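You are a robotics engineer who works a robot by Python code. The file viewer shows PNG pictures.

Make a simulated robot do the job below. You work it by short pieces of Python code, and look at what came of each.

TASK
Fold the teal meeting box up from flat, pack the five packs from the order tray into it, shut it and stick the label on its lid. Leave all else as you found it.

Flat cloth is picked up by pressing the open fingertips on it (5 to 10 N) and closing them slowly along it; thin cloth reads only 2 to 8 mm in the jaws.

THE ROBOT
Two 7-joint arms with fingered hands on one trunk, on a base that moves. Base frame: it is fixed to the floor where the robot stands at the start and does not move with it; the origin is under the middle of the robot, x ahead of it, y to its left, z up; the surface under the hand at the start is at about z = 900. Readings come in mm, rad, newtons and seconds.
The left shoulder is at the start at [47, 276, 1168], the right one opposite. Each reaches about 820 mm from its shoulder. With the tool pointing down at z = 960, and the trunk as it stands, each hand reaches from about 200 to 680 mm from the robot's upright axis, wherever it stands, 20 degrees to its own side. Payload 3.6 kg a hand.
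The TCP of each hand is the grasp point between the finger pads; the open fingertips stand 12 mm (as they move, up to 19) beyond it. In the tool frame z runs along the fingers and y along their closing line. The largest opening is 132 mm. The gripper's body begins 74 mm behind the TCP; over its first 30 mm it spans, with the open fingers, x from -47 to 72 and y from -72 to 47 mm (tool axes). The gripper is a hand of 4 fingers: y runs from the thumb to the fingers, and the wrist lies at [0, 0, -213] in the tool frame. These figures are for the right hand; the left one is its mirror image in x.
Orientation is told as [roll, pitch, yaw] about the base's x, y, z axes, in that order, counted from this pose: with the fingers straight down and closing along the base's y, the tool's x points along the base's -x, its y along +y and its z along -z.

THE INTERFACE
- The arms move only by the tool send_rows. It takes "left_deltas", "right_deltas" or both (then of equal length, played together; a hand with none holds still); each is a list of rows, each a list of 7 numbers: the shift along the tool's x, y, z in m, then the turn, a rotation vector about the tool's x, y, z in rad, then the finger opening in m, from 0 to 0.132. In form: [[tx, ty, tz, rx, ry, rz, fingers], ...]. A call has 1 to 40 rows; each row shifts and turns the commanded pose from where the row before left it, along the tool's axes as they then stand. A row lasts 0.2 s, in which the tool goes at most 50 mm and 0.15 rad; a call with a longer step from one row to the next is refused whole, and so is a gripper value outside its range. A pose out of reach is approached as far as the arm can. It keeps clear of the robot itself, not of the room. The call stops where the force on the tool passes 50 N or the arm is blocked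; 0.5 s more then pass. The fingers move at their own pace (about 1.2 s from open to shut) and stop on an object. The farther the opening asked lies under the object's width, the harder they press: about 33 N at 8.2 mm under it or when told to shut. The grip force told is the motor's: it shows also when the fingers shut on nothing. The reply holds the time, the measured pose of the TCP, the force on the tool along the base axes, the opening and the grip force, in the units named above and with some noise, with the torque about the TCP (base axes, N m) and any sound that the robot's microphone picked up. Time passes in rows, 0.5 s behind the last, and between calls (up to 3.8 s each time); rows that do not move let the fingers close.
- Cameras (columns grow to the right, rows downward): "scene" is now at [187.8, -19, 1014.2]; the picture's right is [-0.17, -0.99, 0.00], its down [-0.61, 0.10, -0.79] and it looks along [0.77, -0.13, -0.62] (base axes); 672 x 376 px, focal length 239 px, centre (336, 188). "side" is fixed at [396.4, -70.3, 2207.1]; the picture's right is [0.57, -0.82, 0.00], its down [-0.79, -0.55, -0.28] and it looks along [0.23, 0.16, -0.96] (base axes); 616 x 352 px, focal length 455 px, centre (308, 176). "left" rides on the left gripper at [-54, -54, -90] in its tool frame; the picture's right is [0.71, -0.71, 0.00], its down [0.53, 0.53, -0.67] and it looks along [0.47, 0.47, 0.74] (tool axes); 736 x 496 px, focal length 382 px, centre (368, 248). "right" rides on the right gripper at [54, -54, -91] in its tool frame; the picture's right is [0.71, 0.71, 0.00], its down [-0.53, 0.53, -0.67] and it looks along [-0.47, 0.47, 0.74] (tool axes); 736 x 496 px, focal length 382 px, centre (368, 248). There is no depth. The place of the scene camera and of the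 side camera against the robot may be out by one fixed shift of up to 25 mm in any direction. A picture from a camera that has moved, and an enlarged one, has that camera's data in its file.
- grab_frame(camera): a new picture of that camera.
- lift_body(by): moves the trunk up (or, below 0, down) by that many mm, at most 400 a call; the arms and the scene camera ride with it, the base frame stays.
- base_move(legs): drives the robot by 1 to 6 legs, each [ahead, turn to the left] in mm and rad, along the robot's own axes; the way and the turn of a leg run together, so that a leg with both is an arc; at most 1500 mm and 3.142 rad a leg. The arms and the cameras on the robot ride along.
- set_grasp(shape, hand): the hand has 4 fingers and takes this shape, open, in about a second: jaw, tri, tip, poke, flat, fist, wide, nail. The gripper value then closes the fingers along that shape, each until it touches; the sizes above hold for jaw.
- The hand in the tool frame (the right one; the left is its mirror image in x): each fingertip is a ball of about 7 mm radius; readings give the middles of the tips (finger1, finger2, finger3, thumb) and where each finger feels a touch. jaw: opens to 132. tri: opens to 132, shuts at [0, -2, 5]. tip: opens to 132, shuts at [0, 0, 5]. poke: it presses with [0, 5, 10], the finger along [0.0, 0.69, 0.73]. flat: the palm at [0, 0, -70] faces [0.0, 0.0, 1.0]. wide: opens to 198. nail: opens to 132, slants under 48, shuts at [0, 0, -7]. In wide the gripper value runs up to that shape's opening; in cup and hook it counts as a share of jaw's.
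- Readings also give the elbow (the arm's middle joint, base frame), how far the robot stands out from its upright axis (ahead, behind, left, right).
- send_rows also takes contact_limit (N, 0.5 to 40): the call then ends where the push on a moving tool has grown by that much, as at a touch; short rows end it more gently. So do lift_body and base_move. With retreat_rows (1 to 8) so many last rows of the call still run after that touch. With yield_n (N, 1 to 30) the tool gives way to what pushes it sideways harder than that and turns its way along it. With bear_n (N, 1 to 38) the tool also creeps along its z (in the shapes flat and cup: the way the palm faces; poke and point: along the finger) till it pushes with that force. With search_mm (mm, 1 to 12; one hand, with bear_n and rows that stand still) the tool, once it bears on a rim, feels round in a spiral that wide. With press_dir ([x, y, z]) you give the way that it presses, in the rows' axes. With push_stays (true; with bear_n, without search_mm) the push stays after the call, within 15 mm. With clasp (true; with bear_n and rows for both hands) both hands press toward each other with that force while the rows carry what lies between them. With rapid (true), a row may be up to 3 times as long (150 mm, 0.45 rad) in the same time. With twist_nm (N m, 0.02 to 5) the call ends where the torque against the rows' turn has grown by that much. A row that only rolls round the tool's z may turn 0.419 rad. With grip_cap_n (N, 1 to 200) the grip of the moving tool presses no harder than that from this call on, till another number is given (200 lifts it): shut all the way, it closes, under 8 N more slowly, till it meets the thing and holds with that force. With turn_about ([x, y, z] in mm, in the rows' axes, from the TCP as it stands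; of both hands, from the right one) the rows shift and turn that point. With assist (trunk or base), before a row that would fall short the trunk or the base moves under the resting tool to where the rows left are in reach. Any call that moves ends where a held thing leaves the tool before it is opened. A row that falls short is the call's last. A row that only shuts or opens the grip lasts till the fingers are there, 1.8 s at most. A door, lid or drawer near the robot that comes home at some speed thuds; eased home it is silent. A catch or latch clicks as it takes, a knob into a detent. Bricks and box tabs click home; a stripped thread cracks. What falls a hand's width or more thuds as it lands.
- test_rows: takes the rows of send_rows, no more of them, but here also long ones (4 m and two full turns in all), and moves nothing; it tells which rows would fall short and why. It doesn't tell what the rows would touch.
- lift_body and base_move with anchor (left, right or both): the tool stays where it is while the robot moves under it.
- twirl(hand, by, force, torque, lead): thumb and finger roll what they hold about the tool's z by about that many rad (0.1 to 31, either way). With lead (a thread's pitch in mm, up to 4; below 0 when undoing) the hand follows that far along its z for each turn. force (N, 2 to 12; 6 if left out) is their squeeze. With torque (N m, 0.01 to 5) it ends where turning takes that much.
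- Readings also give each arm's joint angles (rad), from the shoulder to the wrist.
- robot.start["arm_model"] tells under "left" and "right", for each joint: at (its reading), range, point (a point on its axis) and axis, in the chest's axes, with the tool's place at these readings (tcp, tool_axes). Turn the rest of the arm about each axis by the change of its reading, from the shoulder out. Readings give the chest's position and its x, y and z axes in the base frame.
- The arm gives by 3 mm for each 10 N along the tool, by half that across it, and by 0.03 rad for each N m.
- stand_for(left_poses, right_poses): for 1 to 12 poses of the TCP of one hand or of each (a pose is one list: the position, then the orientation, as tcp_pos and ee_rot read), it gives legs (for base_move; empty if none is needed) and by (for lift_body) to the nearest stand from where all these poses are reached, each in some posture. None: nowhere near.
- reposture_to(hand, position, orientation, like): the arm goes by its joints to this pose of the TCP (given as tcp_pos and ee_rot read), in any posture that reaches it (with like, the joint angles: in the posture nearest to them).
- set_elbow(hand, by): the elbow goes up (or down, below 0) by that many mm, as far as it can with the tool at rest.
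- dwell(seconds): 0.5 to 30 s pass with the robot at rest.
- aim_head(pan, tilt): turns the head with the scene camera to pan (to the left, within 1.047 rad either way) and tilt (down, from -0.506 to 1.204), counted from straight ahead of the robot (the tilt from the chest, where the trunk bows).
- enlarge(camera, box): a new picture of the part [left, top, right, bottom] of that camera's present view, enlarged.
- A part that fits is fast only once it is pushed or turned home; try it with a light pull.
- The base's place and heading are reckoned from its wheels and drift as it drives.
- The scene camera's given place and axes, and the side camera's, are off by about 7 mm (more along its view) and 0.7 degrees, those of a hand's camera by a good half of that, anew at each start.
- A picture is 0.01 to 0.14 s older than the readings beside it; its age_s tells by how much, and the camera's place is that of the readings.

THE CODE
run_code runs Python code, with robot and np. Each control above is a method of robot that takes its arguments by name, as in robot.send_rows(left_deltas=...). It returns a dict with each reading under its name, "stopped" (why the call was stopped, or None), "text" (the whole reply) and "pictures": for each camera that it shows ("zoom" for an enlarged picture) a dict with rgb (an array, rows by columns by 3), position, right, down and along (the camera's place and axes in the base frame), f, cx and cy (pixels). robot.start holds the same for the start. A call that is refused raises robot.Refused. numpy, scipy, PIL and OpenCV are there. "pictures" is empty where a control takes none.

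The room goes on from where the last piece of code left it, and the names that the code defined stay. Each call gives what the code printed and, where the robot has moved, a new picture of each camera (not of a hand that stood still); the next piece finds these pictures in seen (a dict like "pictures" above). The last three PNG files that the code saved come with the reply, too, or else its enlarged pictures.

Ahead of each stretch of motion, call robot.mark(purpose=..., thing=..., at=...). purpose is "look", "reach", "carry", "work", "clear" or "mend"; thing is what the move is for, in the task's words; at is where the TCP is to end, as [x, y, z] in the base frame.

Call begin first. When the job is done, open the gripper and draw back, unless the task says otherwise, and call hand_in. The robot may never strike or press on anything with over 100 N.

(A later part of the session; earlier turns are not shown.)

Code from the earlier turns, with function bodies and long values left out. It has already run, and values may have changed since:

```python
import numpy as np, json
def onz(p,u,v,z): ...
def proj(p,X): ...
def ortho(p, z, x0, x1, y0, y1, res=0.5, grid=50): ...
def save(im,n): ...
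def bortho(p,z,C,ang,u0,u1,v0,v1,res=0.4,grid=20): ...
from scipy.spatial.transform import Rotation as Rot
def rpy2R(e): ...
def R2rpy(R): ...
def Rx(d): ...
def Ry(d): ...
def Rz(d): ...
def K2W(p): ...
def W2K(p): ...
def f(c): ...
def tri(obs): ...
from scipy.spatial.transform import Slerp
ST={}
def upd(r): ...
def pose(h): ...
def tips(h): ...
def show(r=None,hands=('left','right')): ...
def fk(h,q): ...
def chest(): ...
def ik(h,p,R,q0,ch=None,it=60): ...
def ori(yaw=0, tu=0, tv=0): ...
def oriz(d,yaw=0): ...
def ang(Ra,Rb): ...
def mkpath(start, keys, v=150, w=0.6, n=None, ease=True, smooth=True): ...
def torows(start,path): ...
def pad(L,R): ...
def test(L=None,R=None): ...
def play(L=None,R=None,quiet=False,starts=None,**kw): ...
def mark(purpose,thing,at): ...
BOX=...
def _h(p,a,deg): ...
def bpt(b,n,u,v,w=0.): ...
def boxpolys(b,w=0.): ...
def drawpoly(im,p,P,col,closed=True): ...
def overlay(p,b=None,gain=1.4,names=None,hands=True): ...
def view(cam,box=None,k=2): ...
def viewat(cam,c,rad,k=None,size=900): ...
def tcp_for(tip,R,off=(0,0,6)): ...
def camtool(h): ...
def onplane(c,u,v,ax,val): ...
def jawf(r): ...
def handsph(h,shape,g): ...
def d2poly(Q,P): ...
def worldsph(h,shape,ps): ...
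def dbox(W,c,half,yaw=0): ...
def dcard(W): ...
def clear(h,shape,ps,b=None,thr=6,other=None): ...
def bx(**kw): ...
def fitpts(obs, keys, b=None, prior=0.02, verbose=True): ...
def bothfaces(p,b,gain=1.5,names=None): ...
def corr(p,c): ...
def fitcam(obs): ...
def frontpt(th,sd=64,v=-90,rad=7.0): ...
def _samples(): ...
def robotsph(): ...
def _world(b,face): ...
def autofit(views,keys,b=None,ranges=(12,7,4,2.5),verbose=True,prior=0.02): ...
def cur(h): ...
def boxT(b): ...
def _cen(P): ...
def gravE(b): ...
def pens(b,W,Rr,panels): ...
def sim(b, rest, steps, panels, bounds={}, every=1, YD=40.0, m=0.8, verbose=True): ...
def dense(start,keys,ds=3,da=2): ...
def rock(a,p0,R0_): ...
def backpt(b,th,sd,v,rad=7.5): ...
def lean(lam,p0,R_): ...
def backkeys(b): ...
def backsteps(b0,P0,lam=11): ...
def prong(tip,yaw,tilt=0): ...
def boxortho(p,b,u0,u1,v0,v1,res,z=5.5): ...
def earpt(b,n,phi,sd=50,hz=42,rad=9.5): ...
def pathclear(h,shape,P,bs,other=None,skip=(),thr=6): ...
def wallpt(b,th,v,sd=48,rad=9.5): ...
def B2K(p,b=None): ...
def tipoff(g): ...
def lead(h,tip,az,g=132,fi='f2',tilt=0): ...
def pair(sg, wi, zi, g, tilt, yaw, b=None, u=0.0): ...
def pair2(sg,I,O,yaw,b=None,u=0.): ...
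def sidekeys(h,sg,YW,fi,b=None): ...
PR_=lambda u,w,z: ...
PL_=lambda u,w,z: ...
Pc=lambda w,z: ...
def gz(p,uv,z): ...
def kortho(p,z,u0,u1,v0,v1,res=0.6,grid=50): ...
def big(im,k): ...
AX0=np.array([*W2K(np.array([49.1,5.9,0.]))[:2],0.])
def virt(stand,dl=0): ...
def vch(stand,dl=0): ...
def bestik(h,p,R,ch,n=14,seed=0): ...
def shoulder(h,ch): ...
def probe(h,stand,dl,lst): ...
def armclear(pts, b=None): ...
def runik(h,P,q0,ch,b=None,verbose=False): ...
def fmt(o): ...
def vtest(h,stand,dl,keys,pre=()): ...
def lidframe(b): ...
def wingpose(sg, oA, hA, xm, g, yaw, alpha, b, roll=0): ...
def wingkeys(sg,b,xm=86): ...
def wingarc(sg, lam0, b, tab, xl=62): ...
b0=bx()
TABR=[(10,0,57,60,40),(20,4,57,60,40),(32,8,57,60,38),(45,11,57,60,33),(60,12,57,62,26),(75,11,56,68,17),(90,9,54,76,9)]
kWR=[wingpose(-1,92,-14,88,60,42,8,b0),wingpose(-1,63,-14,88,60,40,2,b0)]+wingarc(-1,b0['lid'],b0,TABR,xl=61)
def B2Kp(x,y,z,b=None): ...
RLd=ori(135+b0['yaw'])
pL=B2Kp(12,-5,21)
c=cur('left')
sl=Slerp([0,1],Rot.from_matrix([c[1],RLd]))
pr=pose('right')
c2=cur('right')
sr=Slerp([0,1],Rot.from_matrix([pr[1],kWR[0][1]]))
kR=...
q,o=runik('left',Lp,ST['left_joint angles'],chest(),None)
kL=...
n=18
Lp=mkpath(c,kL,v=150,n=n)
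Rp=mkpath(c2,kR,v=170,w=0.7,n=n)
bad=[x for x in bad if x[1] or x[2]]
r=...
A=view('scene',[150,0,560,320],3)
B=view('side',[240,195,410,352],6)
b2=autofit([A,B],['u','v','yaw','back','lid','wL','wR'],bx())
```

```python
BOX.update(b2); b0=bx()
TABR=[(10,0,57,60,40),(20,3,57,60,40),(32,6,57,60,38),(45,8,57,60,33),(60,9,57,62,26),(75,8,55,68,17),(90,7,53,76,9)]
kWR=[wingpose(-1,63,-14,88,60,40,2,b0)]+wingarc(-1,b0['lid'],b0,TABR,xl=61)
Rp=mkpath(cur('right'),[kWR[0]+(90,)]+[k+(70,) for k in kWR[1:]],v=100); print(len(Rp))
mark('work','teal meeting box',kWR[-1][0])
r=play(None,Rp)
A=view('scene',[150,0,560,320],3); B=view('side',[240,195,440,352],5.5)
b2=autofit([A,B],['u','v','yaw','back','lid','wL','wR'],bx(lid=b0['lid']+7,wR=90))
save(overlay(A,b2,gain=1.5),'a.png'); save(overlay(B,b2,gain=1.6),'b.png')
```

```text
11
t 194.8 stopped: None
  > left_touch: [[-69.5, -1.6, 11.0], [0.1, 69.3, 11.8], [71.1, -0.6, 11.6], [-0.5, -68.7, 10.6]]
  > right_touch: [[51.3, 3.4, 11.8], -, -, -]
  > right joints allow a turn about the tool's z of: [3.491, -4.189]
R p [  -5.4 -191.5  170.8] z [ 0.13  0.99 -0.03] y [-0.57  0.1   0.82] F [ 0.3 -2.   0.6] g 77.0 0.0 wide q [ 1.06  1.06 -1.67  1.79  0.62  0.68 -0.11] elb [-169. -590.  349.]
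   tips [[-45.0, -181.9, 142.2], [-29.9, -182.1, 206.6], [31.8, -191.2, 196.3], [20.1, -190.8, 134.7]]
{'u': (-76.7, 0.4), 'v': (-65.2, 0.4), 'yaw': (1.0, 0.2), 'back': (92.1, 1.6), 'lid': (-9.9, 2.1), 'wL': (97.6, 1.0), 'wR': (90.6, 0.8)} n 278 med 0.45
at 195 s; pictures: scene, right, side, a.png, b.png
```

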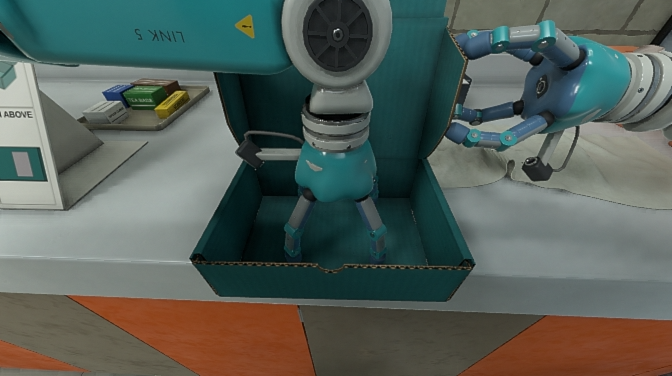

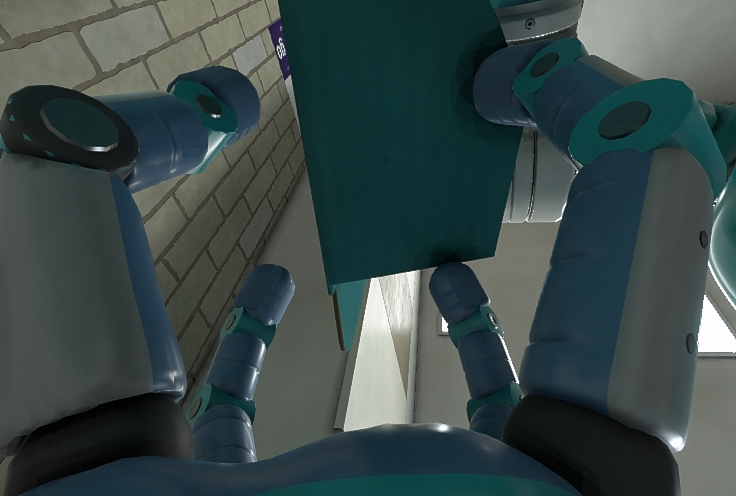

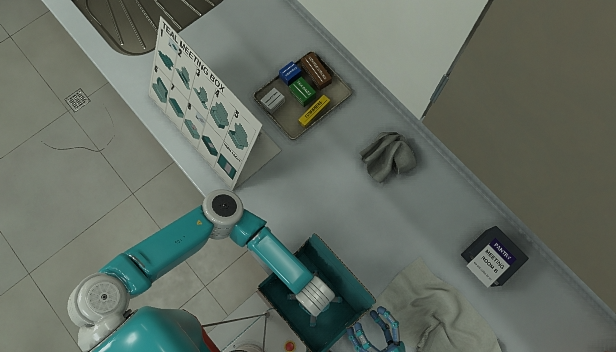

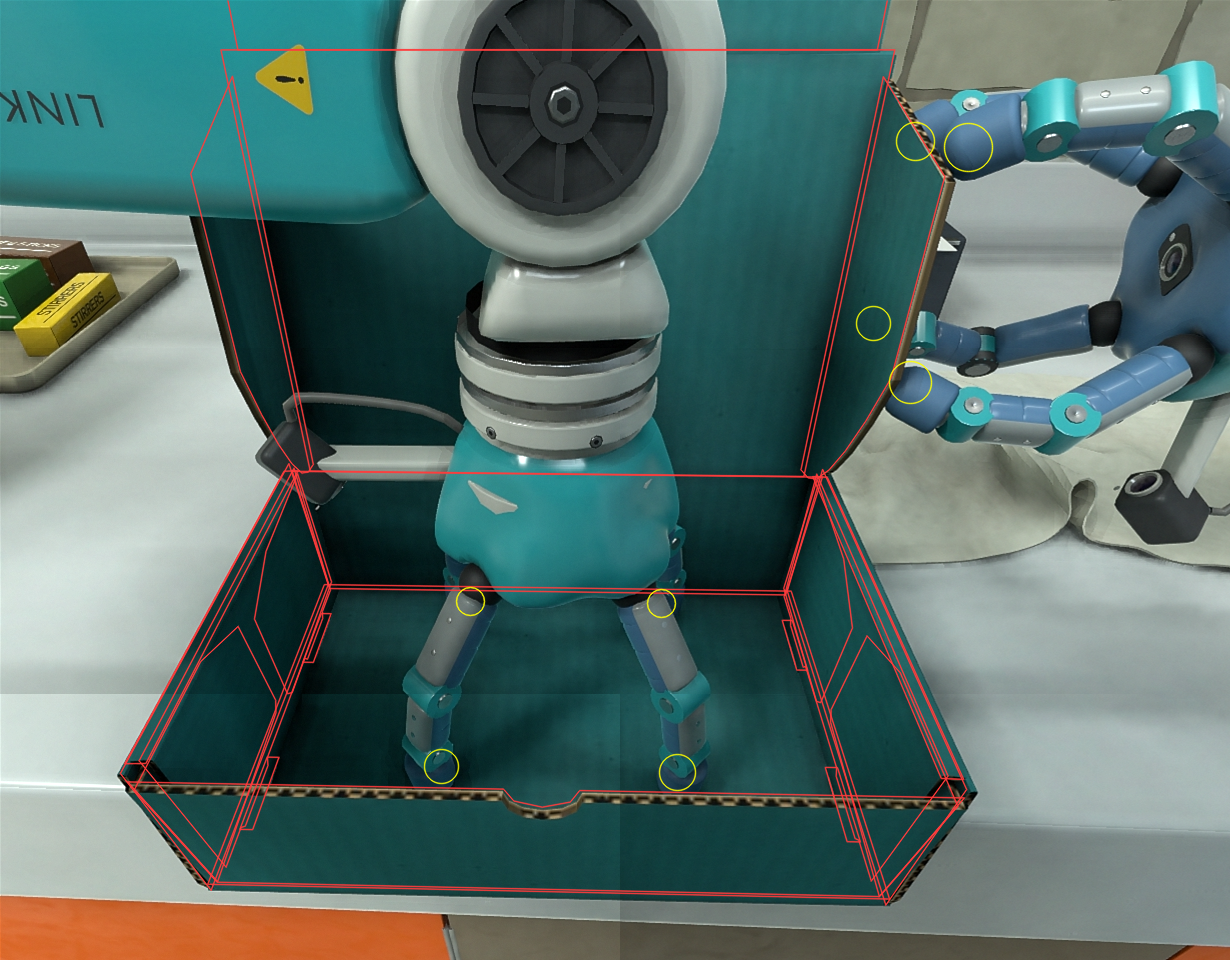

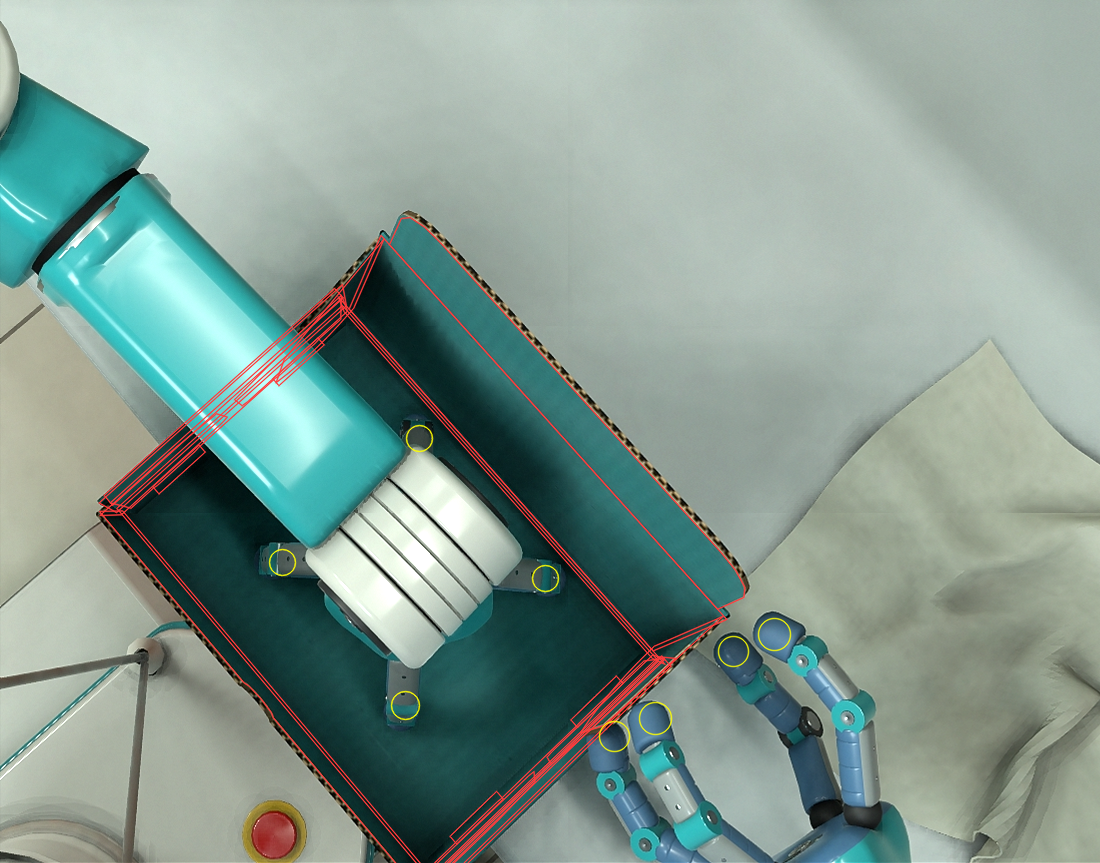

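```python
BOX.update(b2)
bq=dict(b0,back=90.)
kS=wingarc(-1,-18.5,bq,[(105,7,51,78,5),(118,4,49,72,5),(129,2,47,61,5),(137,1,46,51,6)],xl=61)
Rp=mkpath(cur('right'),kS,v=50); Rp+= [Rp[-1]]
print([clear('right','wide',k,bx(lid=-17,back=90,wR=135),thr=15,other=('left','wide',pose('left')+(116,))) for k in kS[-1:]])
mark('work','teal meeting box',kS[-1][0])
r=play(None,Rp)
A=view('scene',[150,0,560,320],3); B=view('side',[240,195,440,352],5.5)
b2=autofit([A,B],['u','v','yaw','back','lid','wL','wR'],bx(lid=-17,back=90,wR=138))
save(overlay(A,b2,gain=1.5),'a.png'); save(overlay(B,b2,gain=1.6),'b.png')
```

```text
[[('f3T', 'lid', -1.2), ('thT', 'lid', -1.6), ('f1T', 'wR', -2.4), ('f2T', 'wR', -2.7), ('f3d', 'wR', 3.9), ('thd', 'wR', 3.5)]]
t 196.7 stopped: None
  > left_touch: [[-69.4, -1.2, 10.7], [0.8, 69.0, 11.4], [68.1, -0.8, 11.4], [-0.4, -69.2, 11.4]]
  > right_touch: [[20.1, -4.8, 9.2], [-4.5, 22.1, 9.8], [-22.0, 3.2, 3.2], [3.1, -23.8, 2.8]]
  > right joints allow a turn about the tool's z of: [3.316, -4.363]
R p [  13.1 -155.1  161.1] z [ 0.08  1.   -0.03] y [-0.46  0.06  0.89] F [  1.7 -11.8   5.6] g 45.4 5.0 wide q [ 1.13  0.92 -1.71  1.65  0.62  0.72  0.06] elb [-140. -550.  343.]
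   tips [[-6.0, -151.7, 151.2], [2.3, -151.9, 182.5], [35.8, -152.5, 173.8], [25.2, -151.7, 137.8]]
{'u': (-76.6, 0.4), 'v': (-64.9, 0.4), 'yaw': (1.1, 0.2), 'back': (92.7, 2.4), 'lid': (-19.4, 3.3), 'wL': (98.0, 1.3), 'wR': (141.1, 0.8)} n 287 med 0.48
at 197 s; pictures: scene, right, side, a.png, b.png
```

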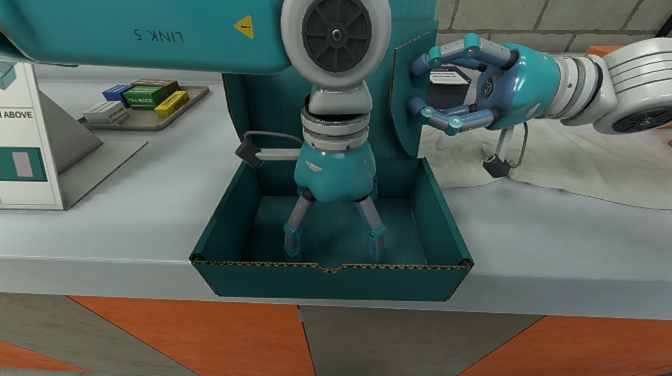

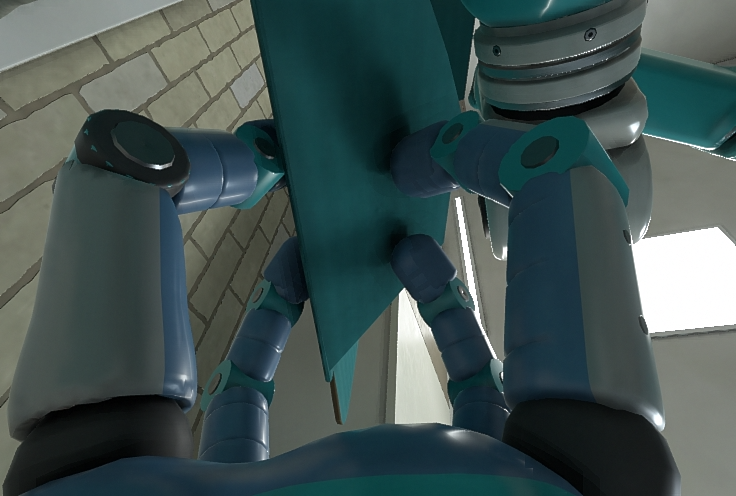

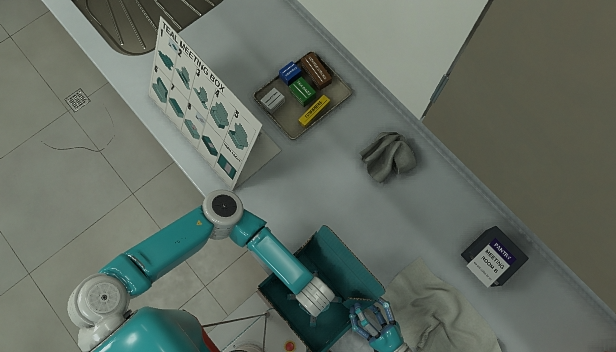

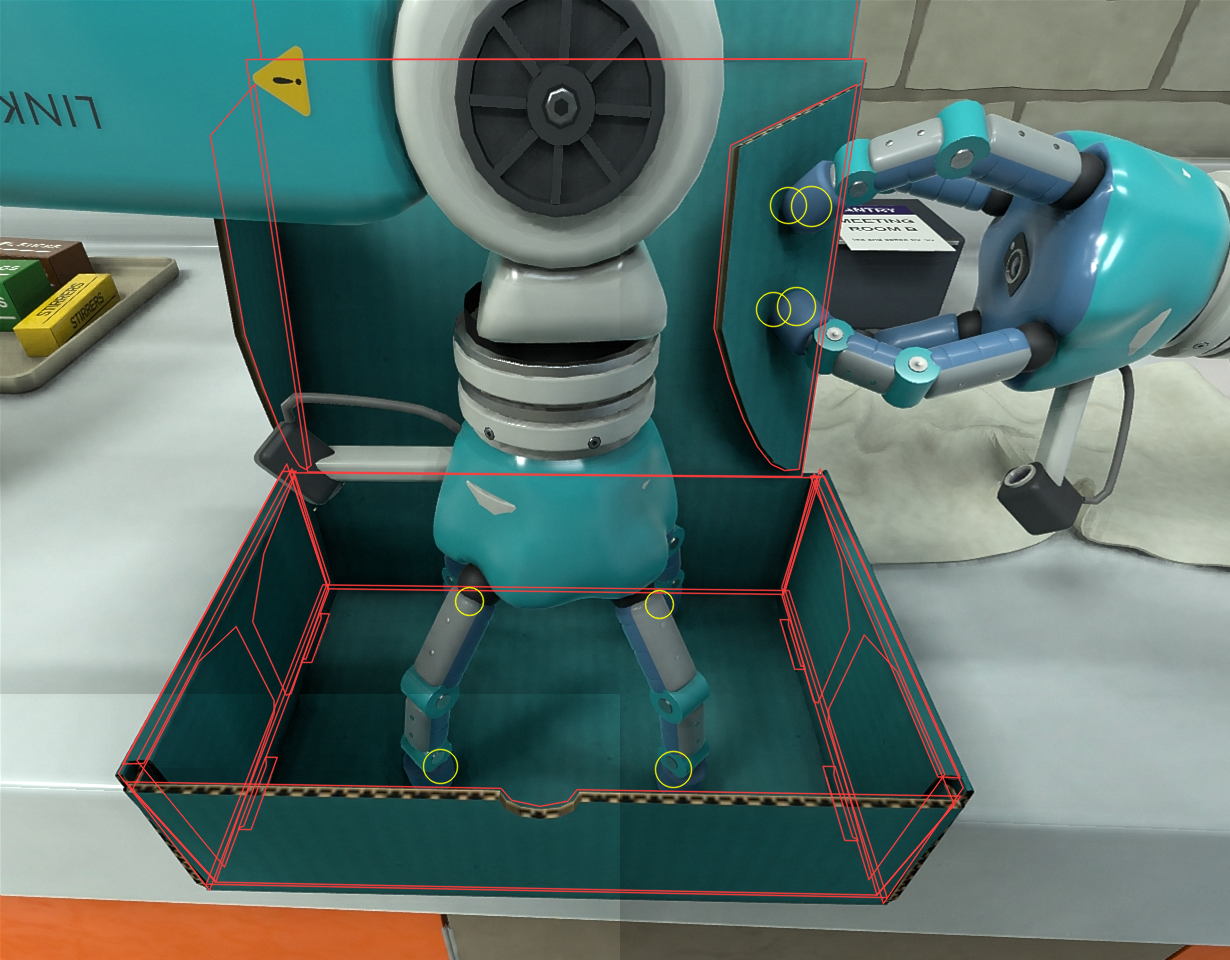

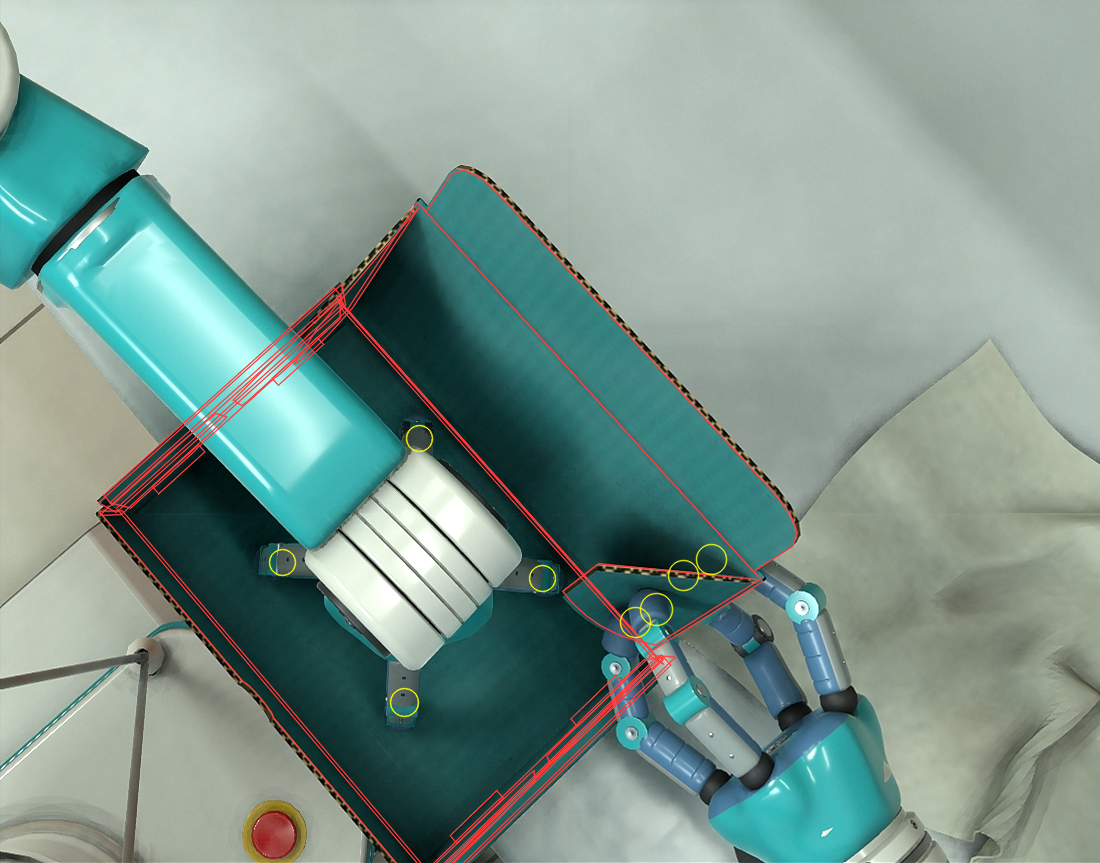

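```python
BOX.update(b2); BOX.update(back=91,lid=-17.7); bq=bx()
kO=[wingpose(-1,-12,36,86,64,8,0,bq),wingpose(-1,12,46,90,70,14,6,bq),wingpose(-1,44,62,94,70,24,16,bq)]
Rp=mkpath(cur('right'),kO,v=80)
mark('clear','teal meeting box',kO[-1][0])
r=play(None,Rp)
A=view('scene',[150,0,560,320],3); B=view('side',[240,195,440,352],5.5)
b2=autofit([A,B],['u','v','yaw','lid','wL','wR'],bx(wR=98))
save(overlay(A,b2,gain=1.5),'a.png')
S=view('side',None,2); im=kortho(S,-900,-1500,100,-700,1400,res=2,grid=200); save(im,'b.png')
```

```text
t 199.3 stopped: None
  > left_touch: [[-70.3, 0.3, 10.7], [-0.3, 69.3, 10.7], [69.0, 0.1, 11.2], [0.1, -67.4, 10.2]]
  > right joints allow a turn about the tool's z of: [3.491, -4.887]
R p [  -6.1 -229.4  177.2] z [ 0.27  0.89 -0.38] y [-0.36  0.46  0.81] F [ 0.1  0.1 -0.3] g 69.6 0.0 wide q [ 1.28  1.28 -1.8   2.06  0.69  0.25  0.08] elb [-192. -616.  426.]
   tips [[-40.7, -221.5, 157.2], [-19.9, -206.8, 207.9], [32.4, -228.3, 193.0], [9.7, -243.7, 141.5]]
{'u': (-76.6, 0.4), 'v': (-65.2, 0.4), 'yaw': (1.1, 0.2), 'lid': (-17.5, 0.1), 'wL': (97.4, 0.9), 'wR': (96.4, 0.6)} n 285 med 0.45
at 199 s; pictures: scene, right, side, a.png, b.png
```

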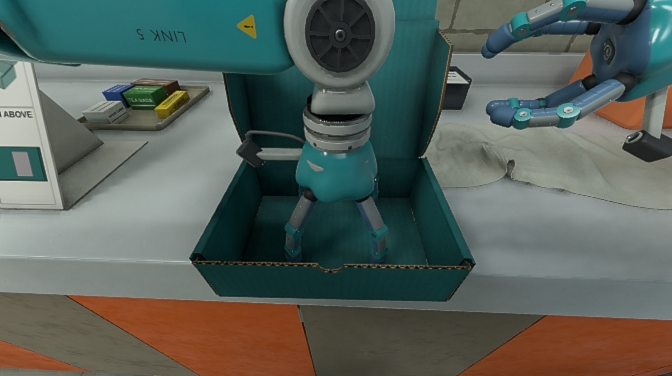

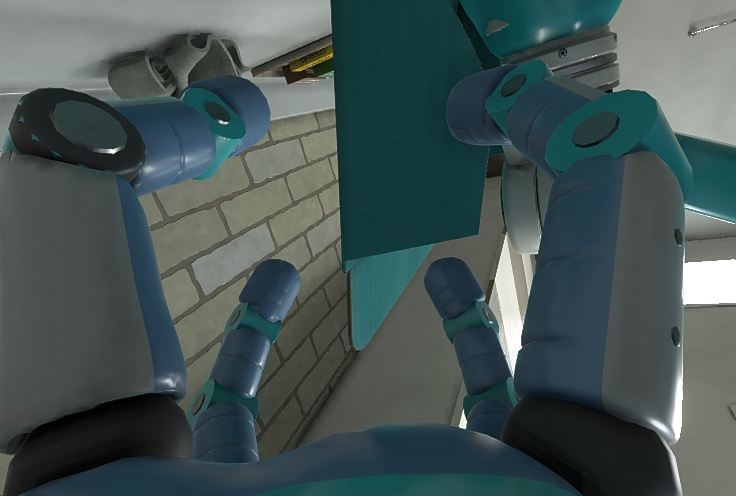

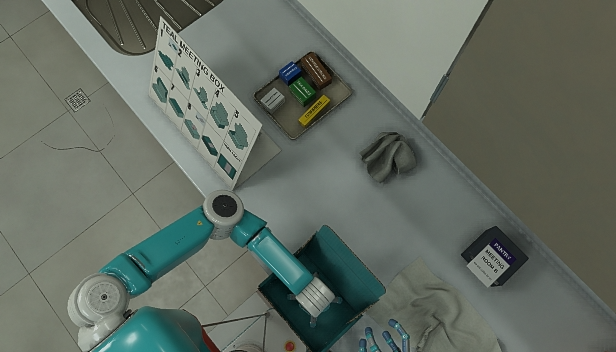

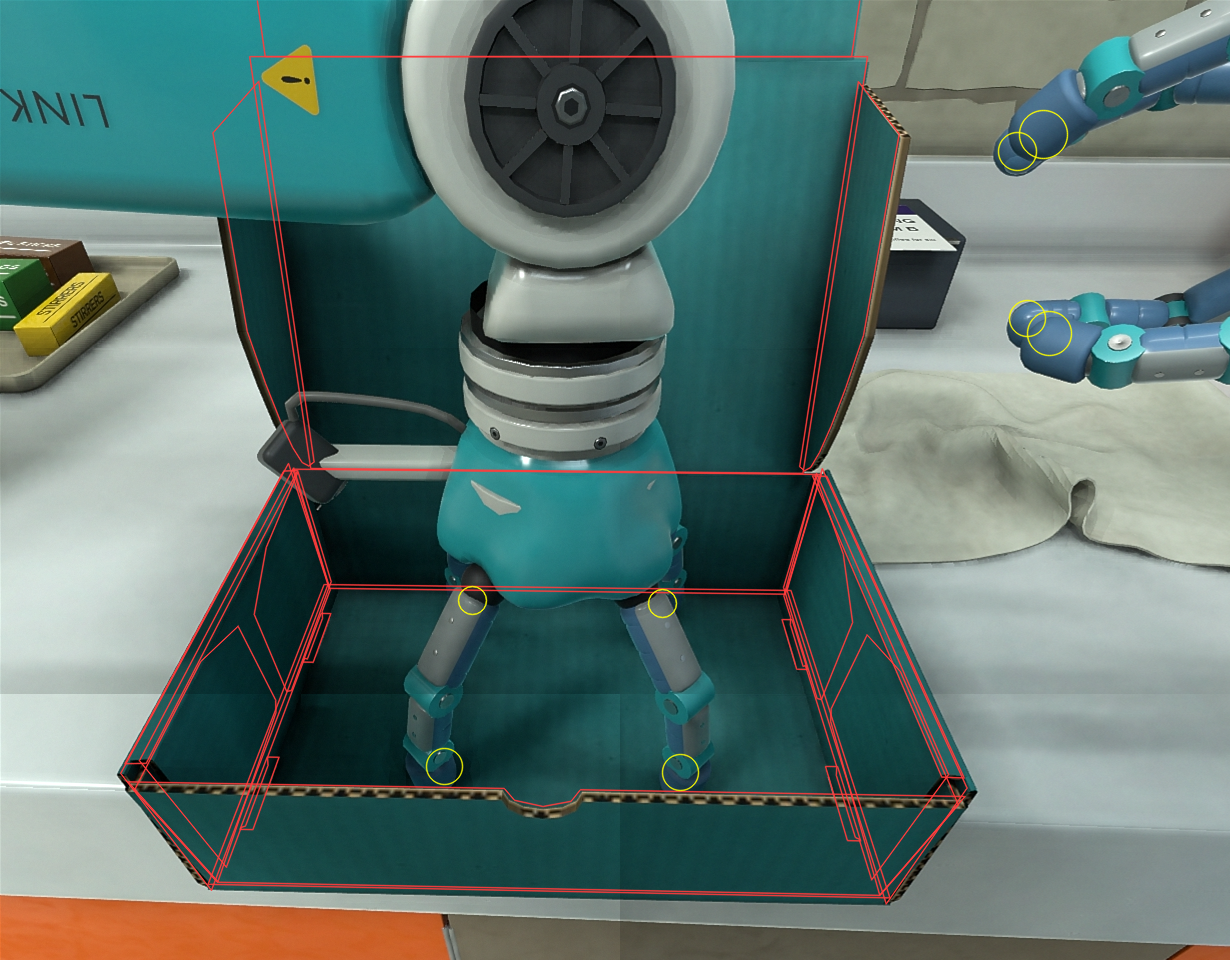

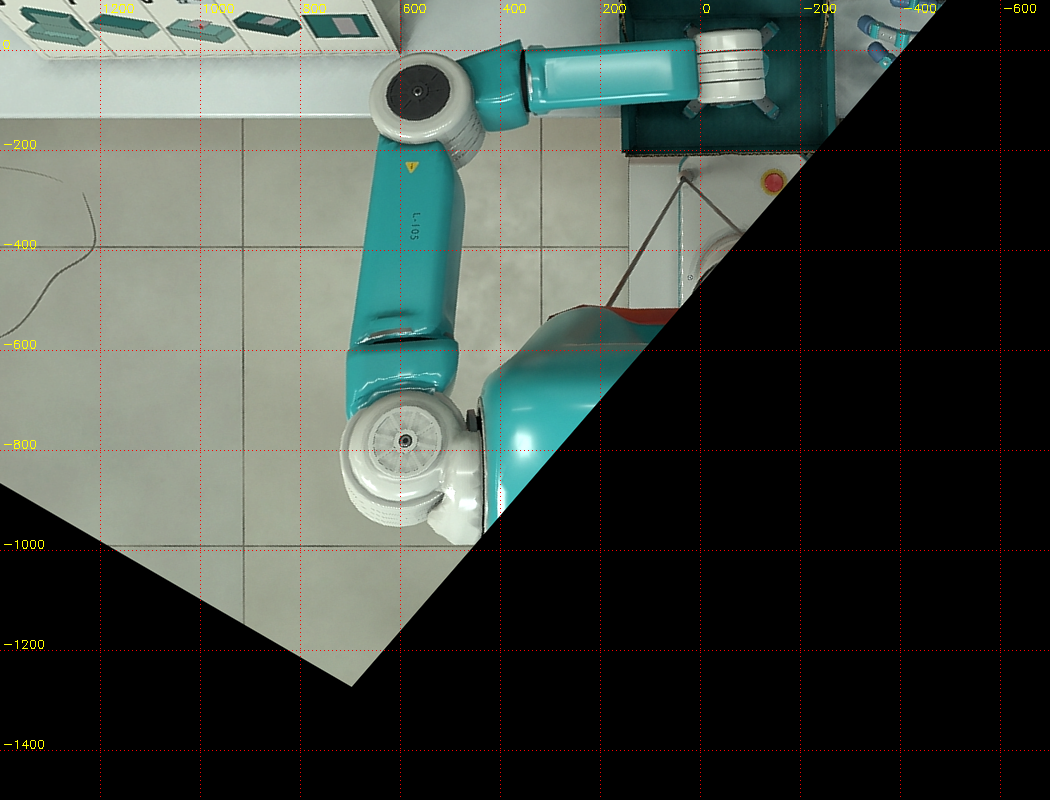

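```python
BOX.update(b2); b0=bx()
c=cur('left'); pm=pose('left')[0]; g=116
def inbox(ub,vb,yaw,x,y,z,tu): return (np.array([ub,vb,0])+Rz(yaw)@np.array([x,y,0.])+[0,0,z],ori(135+yaw,tu,0),g)
kL=[(pm+[0,0,7],c[1],g,50),inbox(-76.6,-65.2,1,15,52,21,0)+(80,),inbox(-74,-35,0,17,53,21,0)+(70,),inbox(-30,-8,0,18,53,23,3)+(110,),inbox(70,15,0,19,53,27,8)+(130,),inbox(155,30,0,20,53,31,13)+(100,)]
Lp=mkpath(c,kL,v=100); print(len(Lp))
bt=bx(u=155,v=30,yaw=0)
print(clear('left','wide',kL[1][:3],b0,thr=8)); print(clear('left','wide',Lp[-1],bt,thr=8))
q,o=runik('left',Lp,ST['left_joint angles'],chest(),None); print(fmt(o),q.round(2))
c2=cur('right'); RP=ori(-60,0,0); sr=Slerp([0,1],Rot.from_matrix([c2[1],RP])); park=AX0+np.array([215,-480,190.])
kR=[(np.array([-40,-330,195.]),sr(0.3).as_matrix(),66),(np.array([-130,-480,195.]),sr(0.7).as_matrix(),66),(park,RP,66)]
Rp=mkpath(c2,kR,v=160,w=0.6); print(len(Rp))
q,o=runik('right',Rp,ST['right_joint angles'],chest(),None,verbose=True); print(fmt(o),q.round(2))
test(Lp,Rp);
```

```text
19
[('f1T', 'floor', 4.4), ('f2T', 'floor', 4.4), ('f3T', 'floor', 4.4), ('thT', 'floor', 4.4), ('f3d', 'back', 2.6), ('thd', 'back', 2.4), ('f1d', 'eFL', 5.1), ('thd', 'eBL', 5.2), ('f1d', 'iL', 2.3), ('thd', 'iL', 2.4), ('f1T', 'counter', 7.2), ('f2T', 'counter', 7.2), ('f3T', 'counter', 7.2), ('thT', 'counter', 7.2)]
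[('f1T', 'floor', 4.2), ('f2T', 'floor', 4.2), ('f3T', 'back', 0.3), ('thT', 'back', 0.3), ('thm', 'wL', 2.6), ('f1d', 'eFL', 4.1), ('thd', 'eBL', 4.1), ('f1d', 'sL', 7.6), ('thm', 'pL', 5.7), ('f1d', 'iL', 1.3), ('thd', 'iL', 1.8), ('f1T', 'counter', 7.0), ('f2T', 'counter', 7.0)]
{'err': 0.0, 'ea': 0.0, 'marg': 0.49, 'j': 6, 'at': [-63.0, -70.0, 22.0], 'card': 112, 'lid': 999, 'ez': 261} [ 1.16  0.48 -1.24  1.02 -2.    1.19  1.59]
15
[  -9. -241.  180.] [ 1.32  1.32 -1.83  2.1   0.7   0.22  0.11] [-202. -620.  436.] 0.0 713 999
[ -15. -264.  186.] [ 1.42  1.4  -1.92  2.17  0.71  0.15  0.2 ] [-218. -628.  461.] 0.0 731 999
[ -23. -288.  191.] [ 1.58  1.46 -2.08  2.23  0.7   0.11  0.3 ] [-234. -631.  488.] 0.0 748 999
[ -33. -312.  194.] [ 1.8   1.5  -2.32  2.27  0.69  0.08  0.4 ] [-248. -629.  516.] 0.0 766 999
[ -43. -338.  195.] [ 2.03  1.51 -2.57  2.3   0.55  0.06  0.62] [-261. -625.  542.] 0.0 783 999
[ -56. -364.  195.] [ 2.07  1.64 -2.57  2.34 -1.21  0.15  2.41] [-295. -641.  535.] 0.0 800 999
[ -72. -392.  195.] [ 2.11  1.77 -2.56  2.36 -1.41  0.34  2.64] [-332. -655.  522.] 0.0 800 999
[ -89. -420.  195.] [ 2.17  1.91 -2.57  2.38 -1.48  0.55  2.72] [-369. -664.  504.] 0.0 801 999
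[-107. -447.  195.] [ 2.21  2.05 -2.54  2.4  -1.52  0.75  2.78] [-402. -669.  481.] 0.0 801 999
[-125. -473.  195.] [ 2.21  2.15 -2.48  2.4  -1.54  0.93  2.82] [-427. -669.  463.] 0.0 801 999
[-143. -496.  195.] [ 2.19  2.22 -2.42  2.41 -1.56  1.08  2.88] [-444. -668.  453.] 0.0 801 999
[-161. -518.  194.] [ 2.16  2.27 -2.36  2.41 -1.58  1.2   2.92] [-458. -665.  446.] 0.0 801 999
[-181. -539.  193.] [ 2.12  2.3  -2.32  2.41 -1.6   1.31  2.97] [-469. -662.  443.] 0.0 800 999
[-201. -559.  191.] [ 2.34  2.45 -2.44  2.4  -1.68  1.57  3.  ] [-483. -656.  394.] 0.0 802 999
[-211. -568.  190.] [ 2.47  2.56 -2.48  2.39 -1.74  1.75  3.  ] [-485. -648.  357.] 0.0 804 999
{'err': 0.0, 'ea': 0.0, 'marg': 0.0, 'j': 3, 'at': [-43.0, -338.0, 195.0], 'card': 713, 'lid': 999, 'ez': 357} [ 2.47  2.56 -2.48  2.39 -1.74  1.75  3.  ]
TEST every row is in reach
left fingertips at the last pose, as now bent (base frame): [[641.0, 84.0, 912.0], [619.0, -5.0, 912.0], [706.0, -27.0, 932.0], [727.0, 62.0, 932.0]]
right fingertips at the last pose, as now bent (base frame): [[129.0, -473.0, 1085.0], [180.0, -501.0, 1085.0], [152.0, -552.0, 1085.0], [101.0, -524.0, 1085.0]]
at 199 s; pictures: scene, side
```

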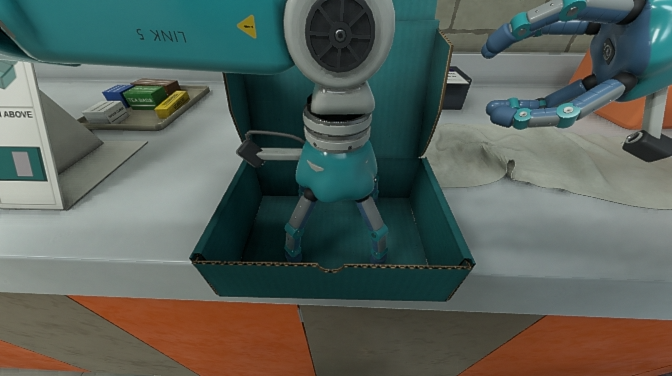

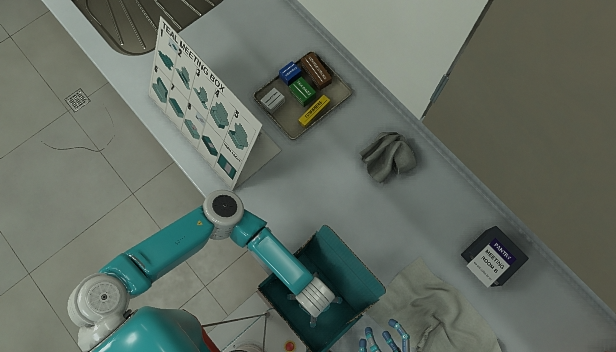

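```python
kL=[(pm+[0,0,7],c[1],g,50),inbox(-76.6,-65.2,1,15,52,21,0)+(80,),inbox(-74,-35,0,18,55,21,0)+(70,),inbox(-30,-8,0,19,55,23,3)+(110,),inbox(70,15,0,20,55,27,8)+(130,),inbox(155,30,0,20,55,31,13)+(100,)]
Lp=mkpath(c,kL,v=100)
mark('carry','teal meeting box',Lp[-1][0])
r=play(Lp)
A=view('scene',[170,0,430,220],4); B=view('side',[250,140,450,320],5.5)
b2=autofit([A,B],['u','v','yaw','back','lid','wL','wR'],bx(u=155,v=30,yaw=0),ranges=(20,12,7,4,2.5))
save(overlay(A,b2,gain=1.5),'a.png'); save(overlay(B,b2,gain=1.6),'b.png')
```

```text
t 204.2 stopped: None
  > left_touch: [-, -, -, [-3.8, -71.1, 3.7]]
  > left joints allow a turn about the tool's z of: [4.538, -1.745]
L p [172.4  89.   26.5] z [ 0.22  0.01 -0.98] y [-0.69 -0.71 -0.16] F [-0.3  0.7  0.3] g 115.2 0.0 wide q [ 1.14  0.49 -1.23  1.04 -2.01  1.21  1.59] elb [-99. 258. 305.]
   tips [[128.6, 134.9, 12.1], [130.2, 44.1, 10.6], [218.7, 42.7, 31.1], [218.2, 135.6, 31.9]]
{'u': (150.4, 0.7), 'v': (37.0, 0.8), 'yaw': (-4.8, 0.3), 'back': (93.9, 2.9), 'lid': (-22.2, 4.0), 'wL': (96.5, 0.9), 'wR': (95.3, 0.8)} n 177 med 0.13
at 204 s; pictures: scene, left, side, a.png, b.png
```

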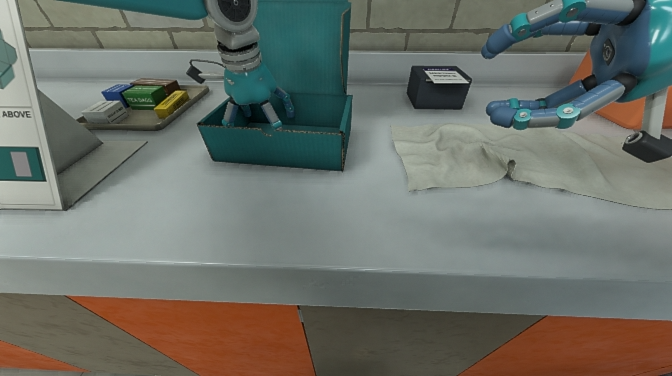

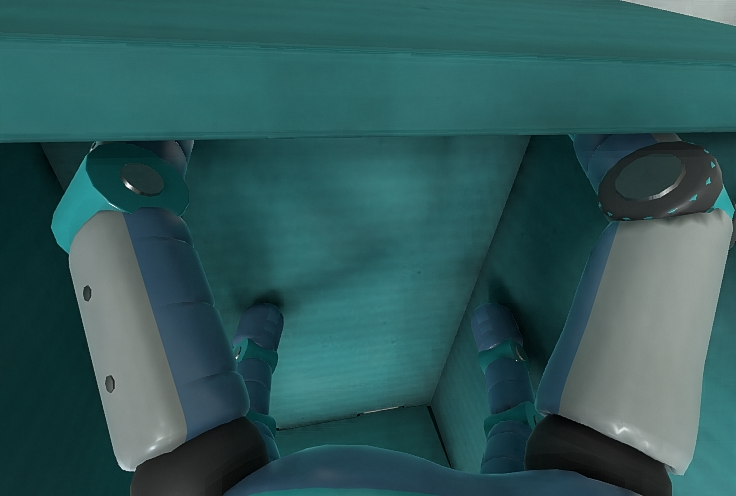

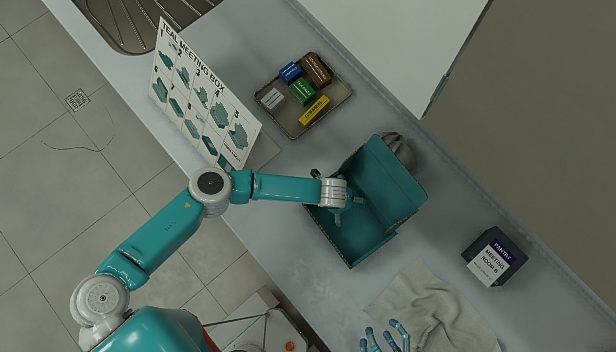

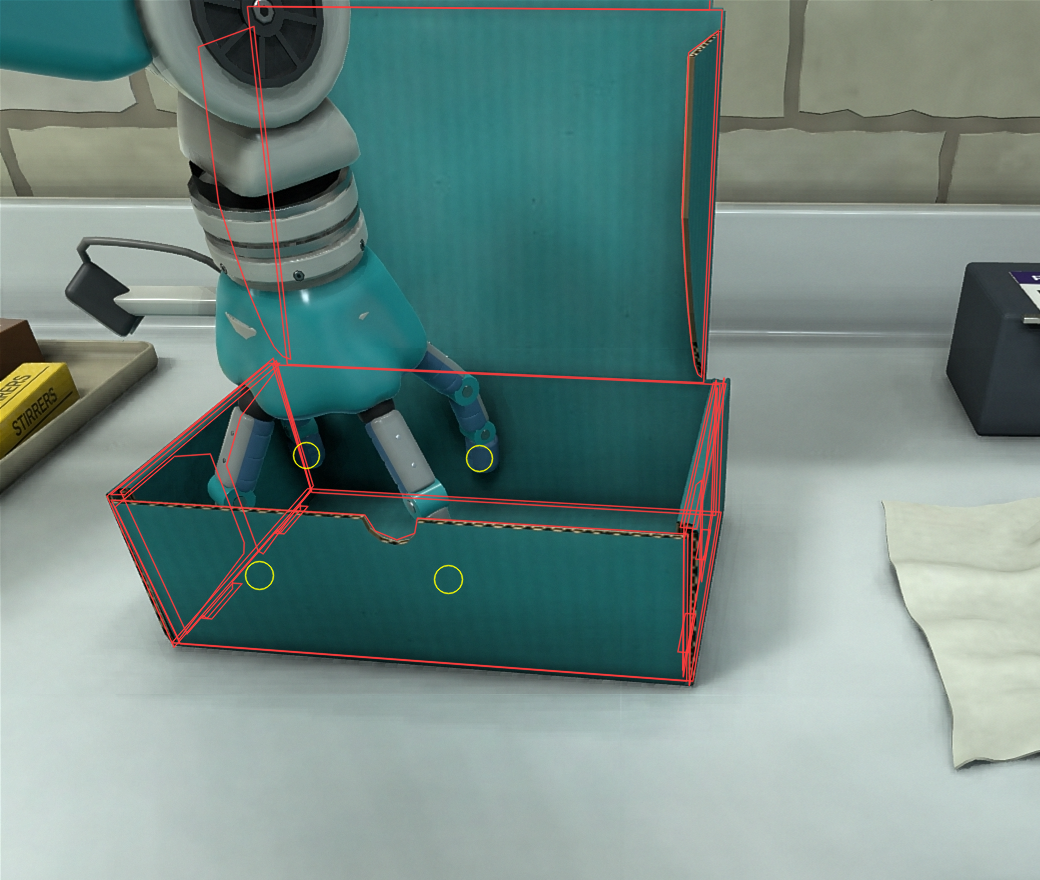

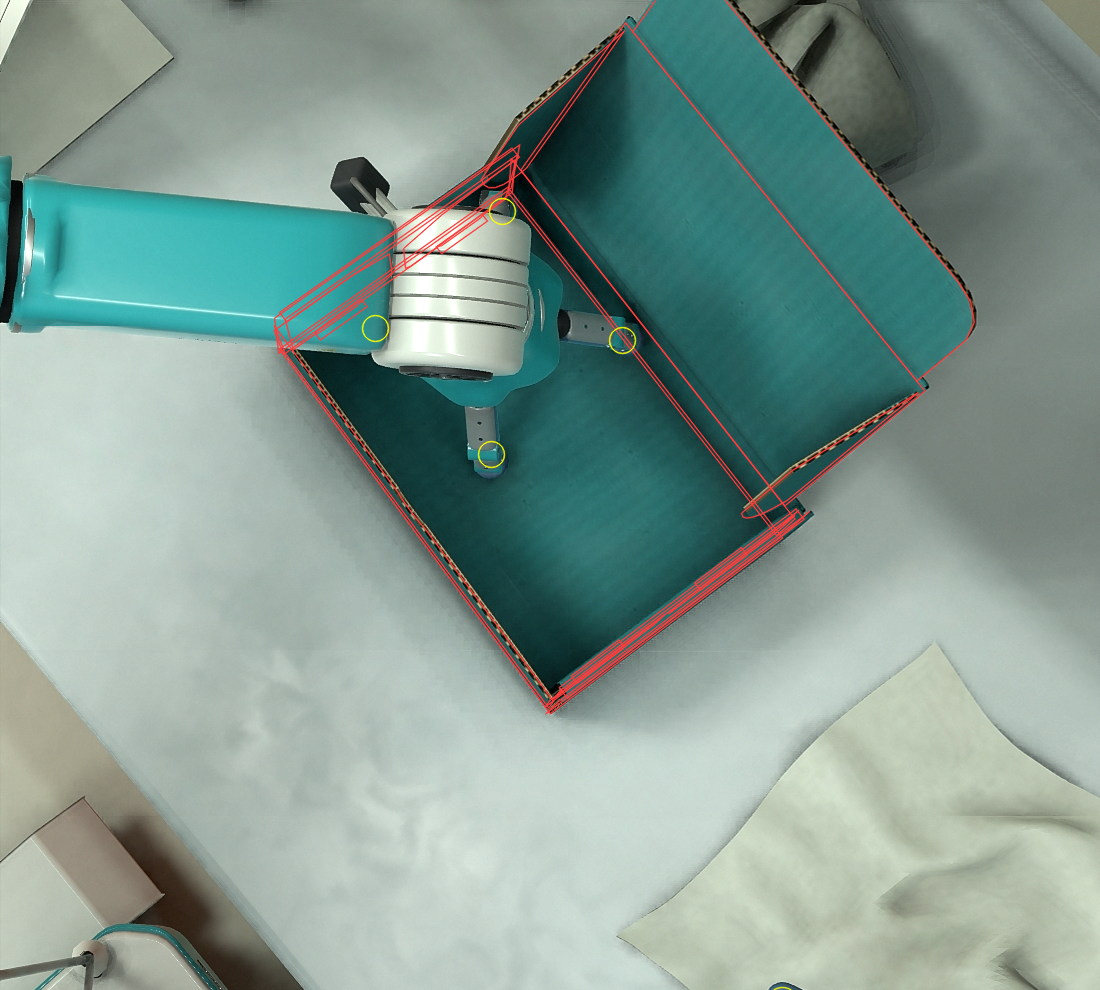

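```python
BOX.update(b2); BOX.update(back=91.,lid=-19.2); b0=bx()
c=cur('left'); R1_=ori(132,15,0)
kL=[(c[0]+[-10,-14,8],c[1],96,70),(B2Kp(-6,28,70),R1_,70),(B2Kp(-30,30,115),R1_,66),(np.array([20,120,165.]),ori(135,15,0),66,220),(np.array([-90,200,185.]),ori(135,10,0),66,220)]
Lp=mkpath(c,kL,v=150); print(len(Lp),[(i,clear('left','wide',a,b0,thr=5)) for i,a in enumerate(Lp) if clear('left','wide',a,b0,thr=5)])
q,o=runik('left',Lp,ST['left_joint angles'],chest(),None); print(fmt(o),q.round(2))
mark('clear','teal meeting box',Lp[-1][0])
r=play(Lp)
DS=view('scene',[398,55,482,118],6); DB=view('side',[452,218,538,296],6)
save(big(np.clip(DS['rgb']*1.5,0,255).astype(np.uint8),2),'a.png'); save(big(np.clip(DB['rgb']*1.6,0,255).astype(np.uint8),2),'b.png')
```

```text
12 [(0, [('f1T', 'floor', 2.0), ('f2T', 'floor', 1.5), ('f3T', 'back', 4.1), ('f1T', 'counter', 4.8), ('f2T', 'counter', 4.3)])]
{'err': 0.0, 'ea': 0.0, 'marg': 0.06, 'j': 4, 'at': [-90.0, 200.0, 185.0], 'card': 111, 'lid': 999, 'ez': 304} [ 1.01  1.39 -1.01  2.45 -1.78  1.46  2.08]
t 207.2 stopped: None
  > left joints allow a turn about the tool's z of: [5.061, -0.873]
L p [-88.9 198.9 186. ] z [ 0.17  0.   -0.98] y [-0.7  -0.71 -0.12] F [-0.5  0.3  0.7] g 66.3 0.0 wide q [ 1.02  1.39 -1.02  2.44 -1.77  1.46  2.08] elb [-237.  465.  417.]
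   tips [[-116.1, 227.1, 175.4], [-114.9, 171.9, 175.8], [-60.7, 170.8, 185.8], [-60.2, 227.1, 186.1]]
at 207 s; pictures: scene, left, side, a.png, b.png
```

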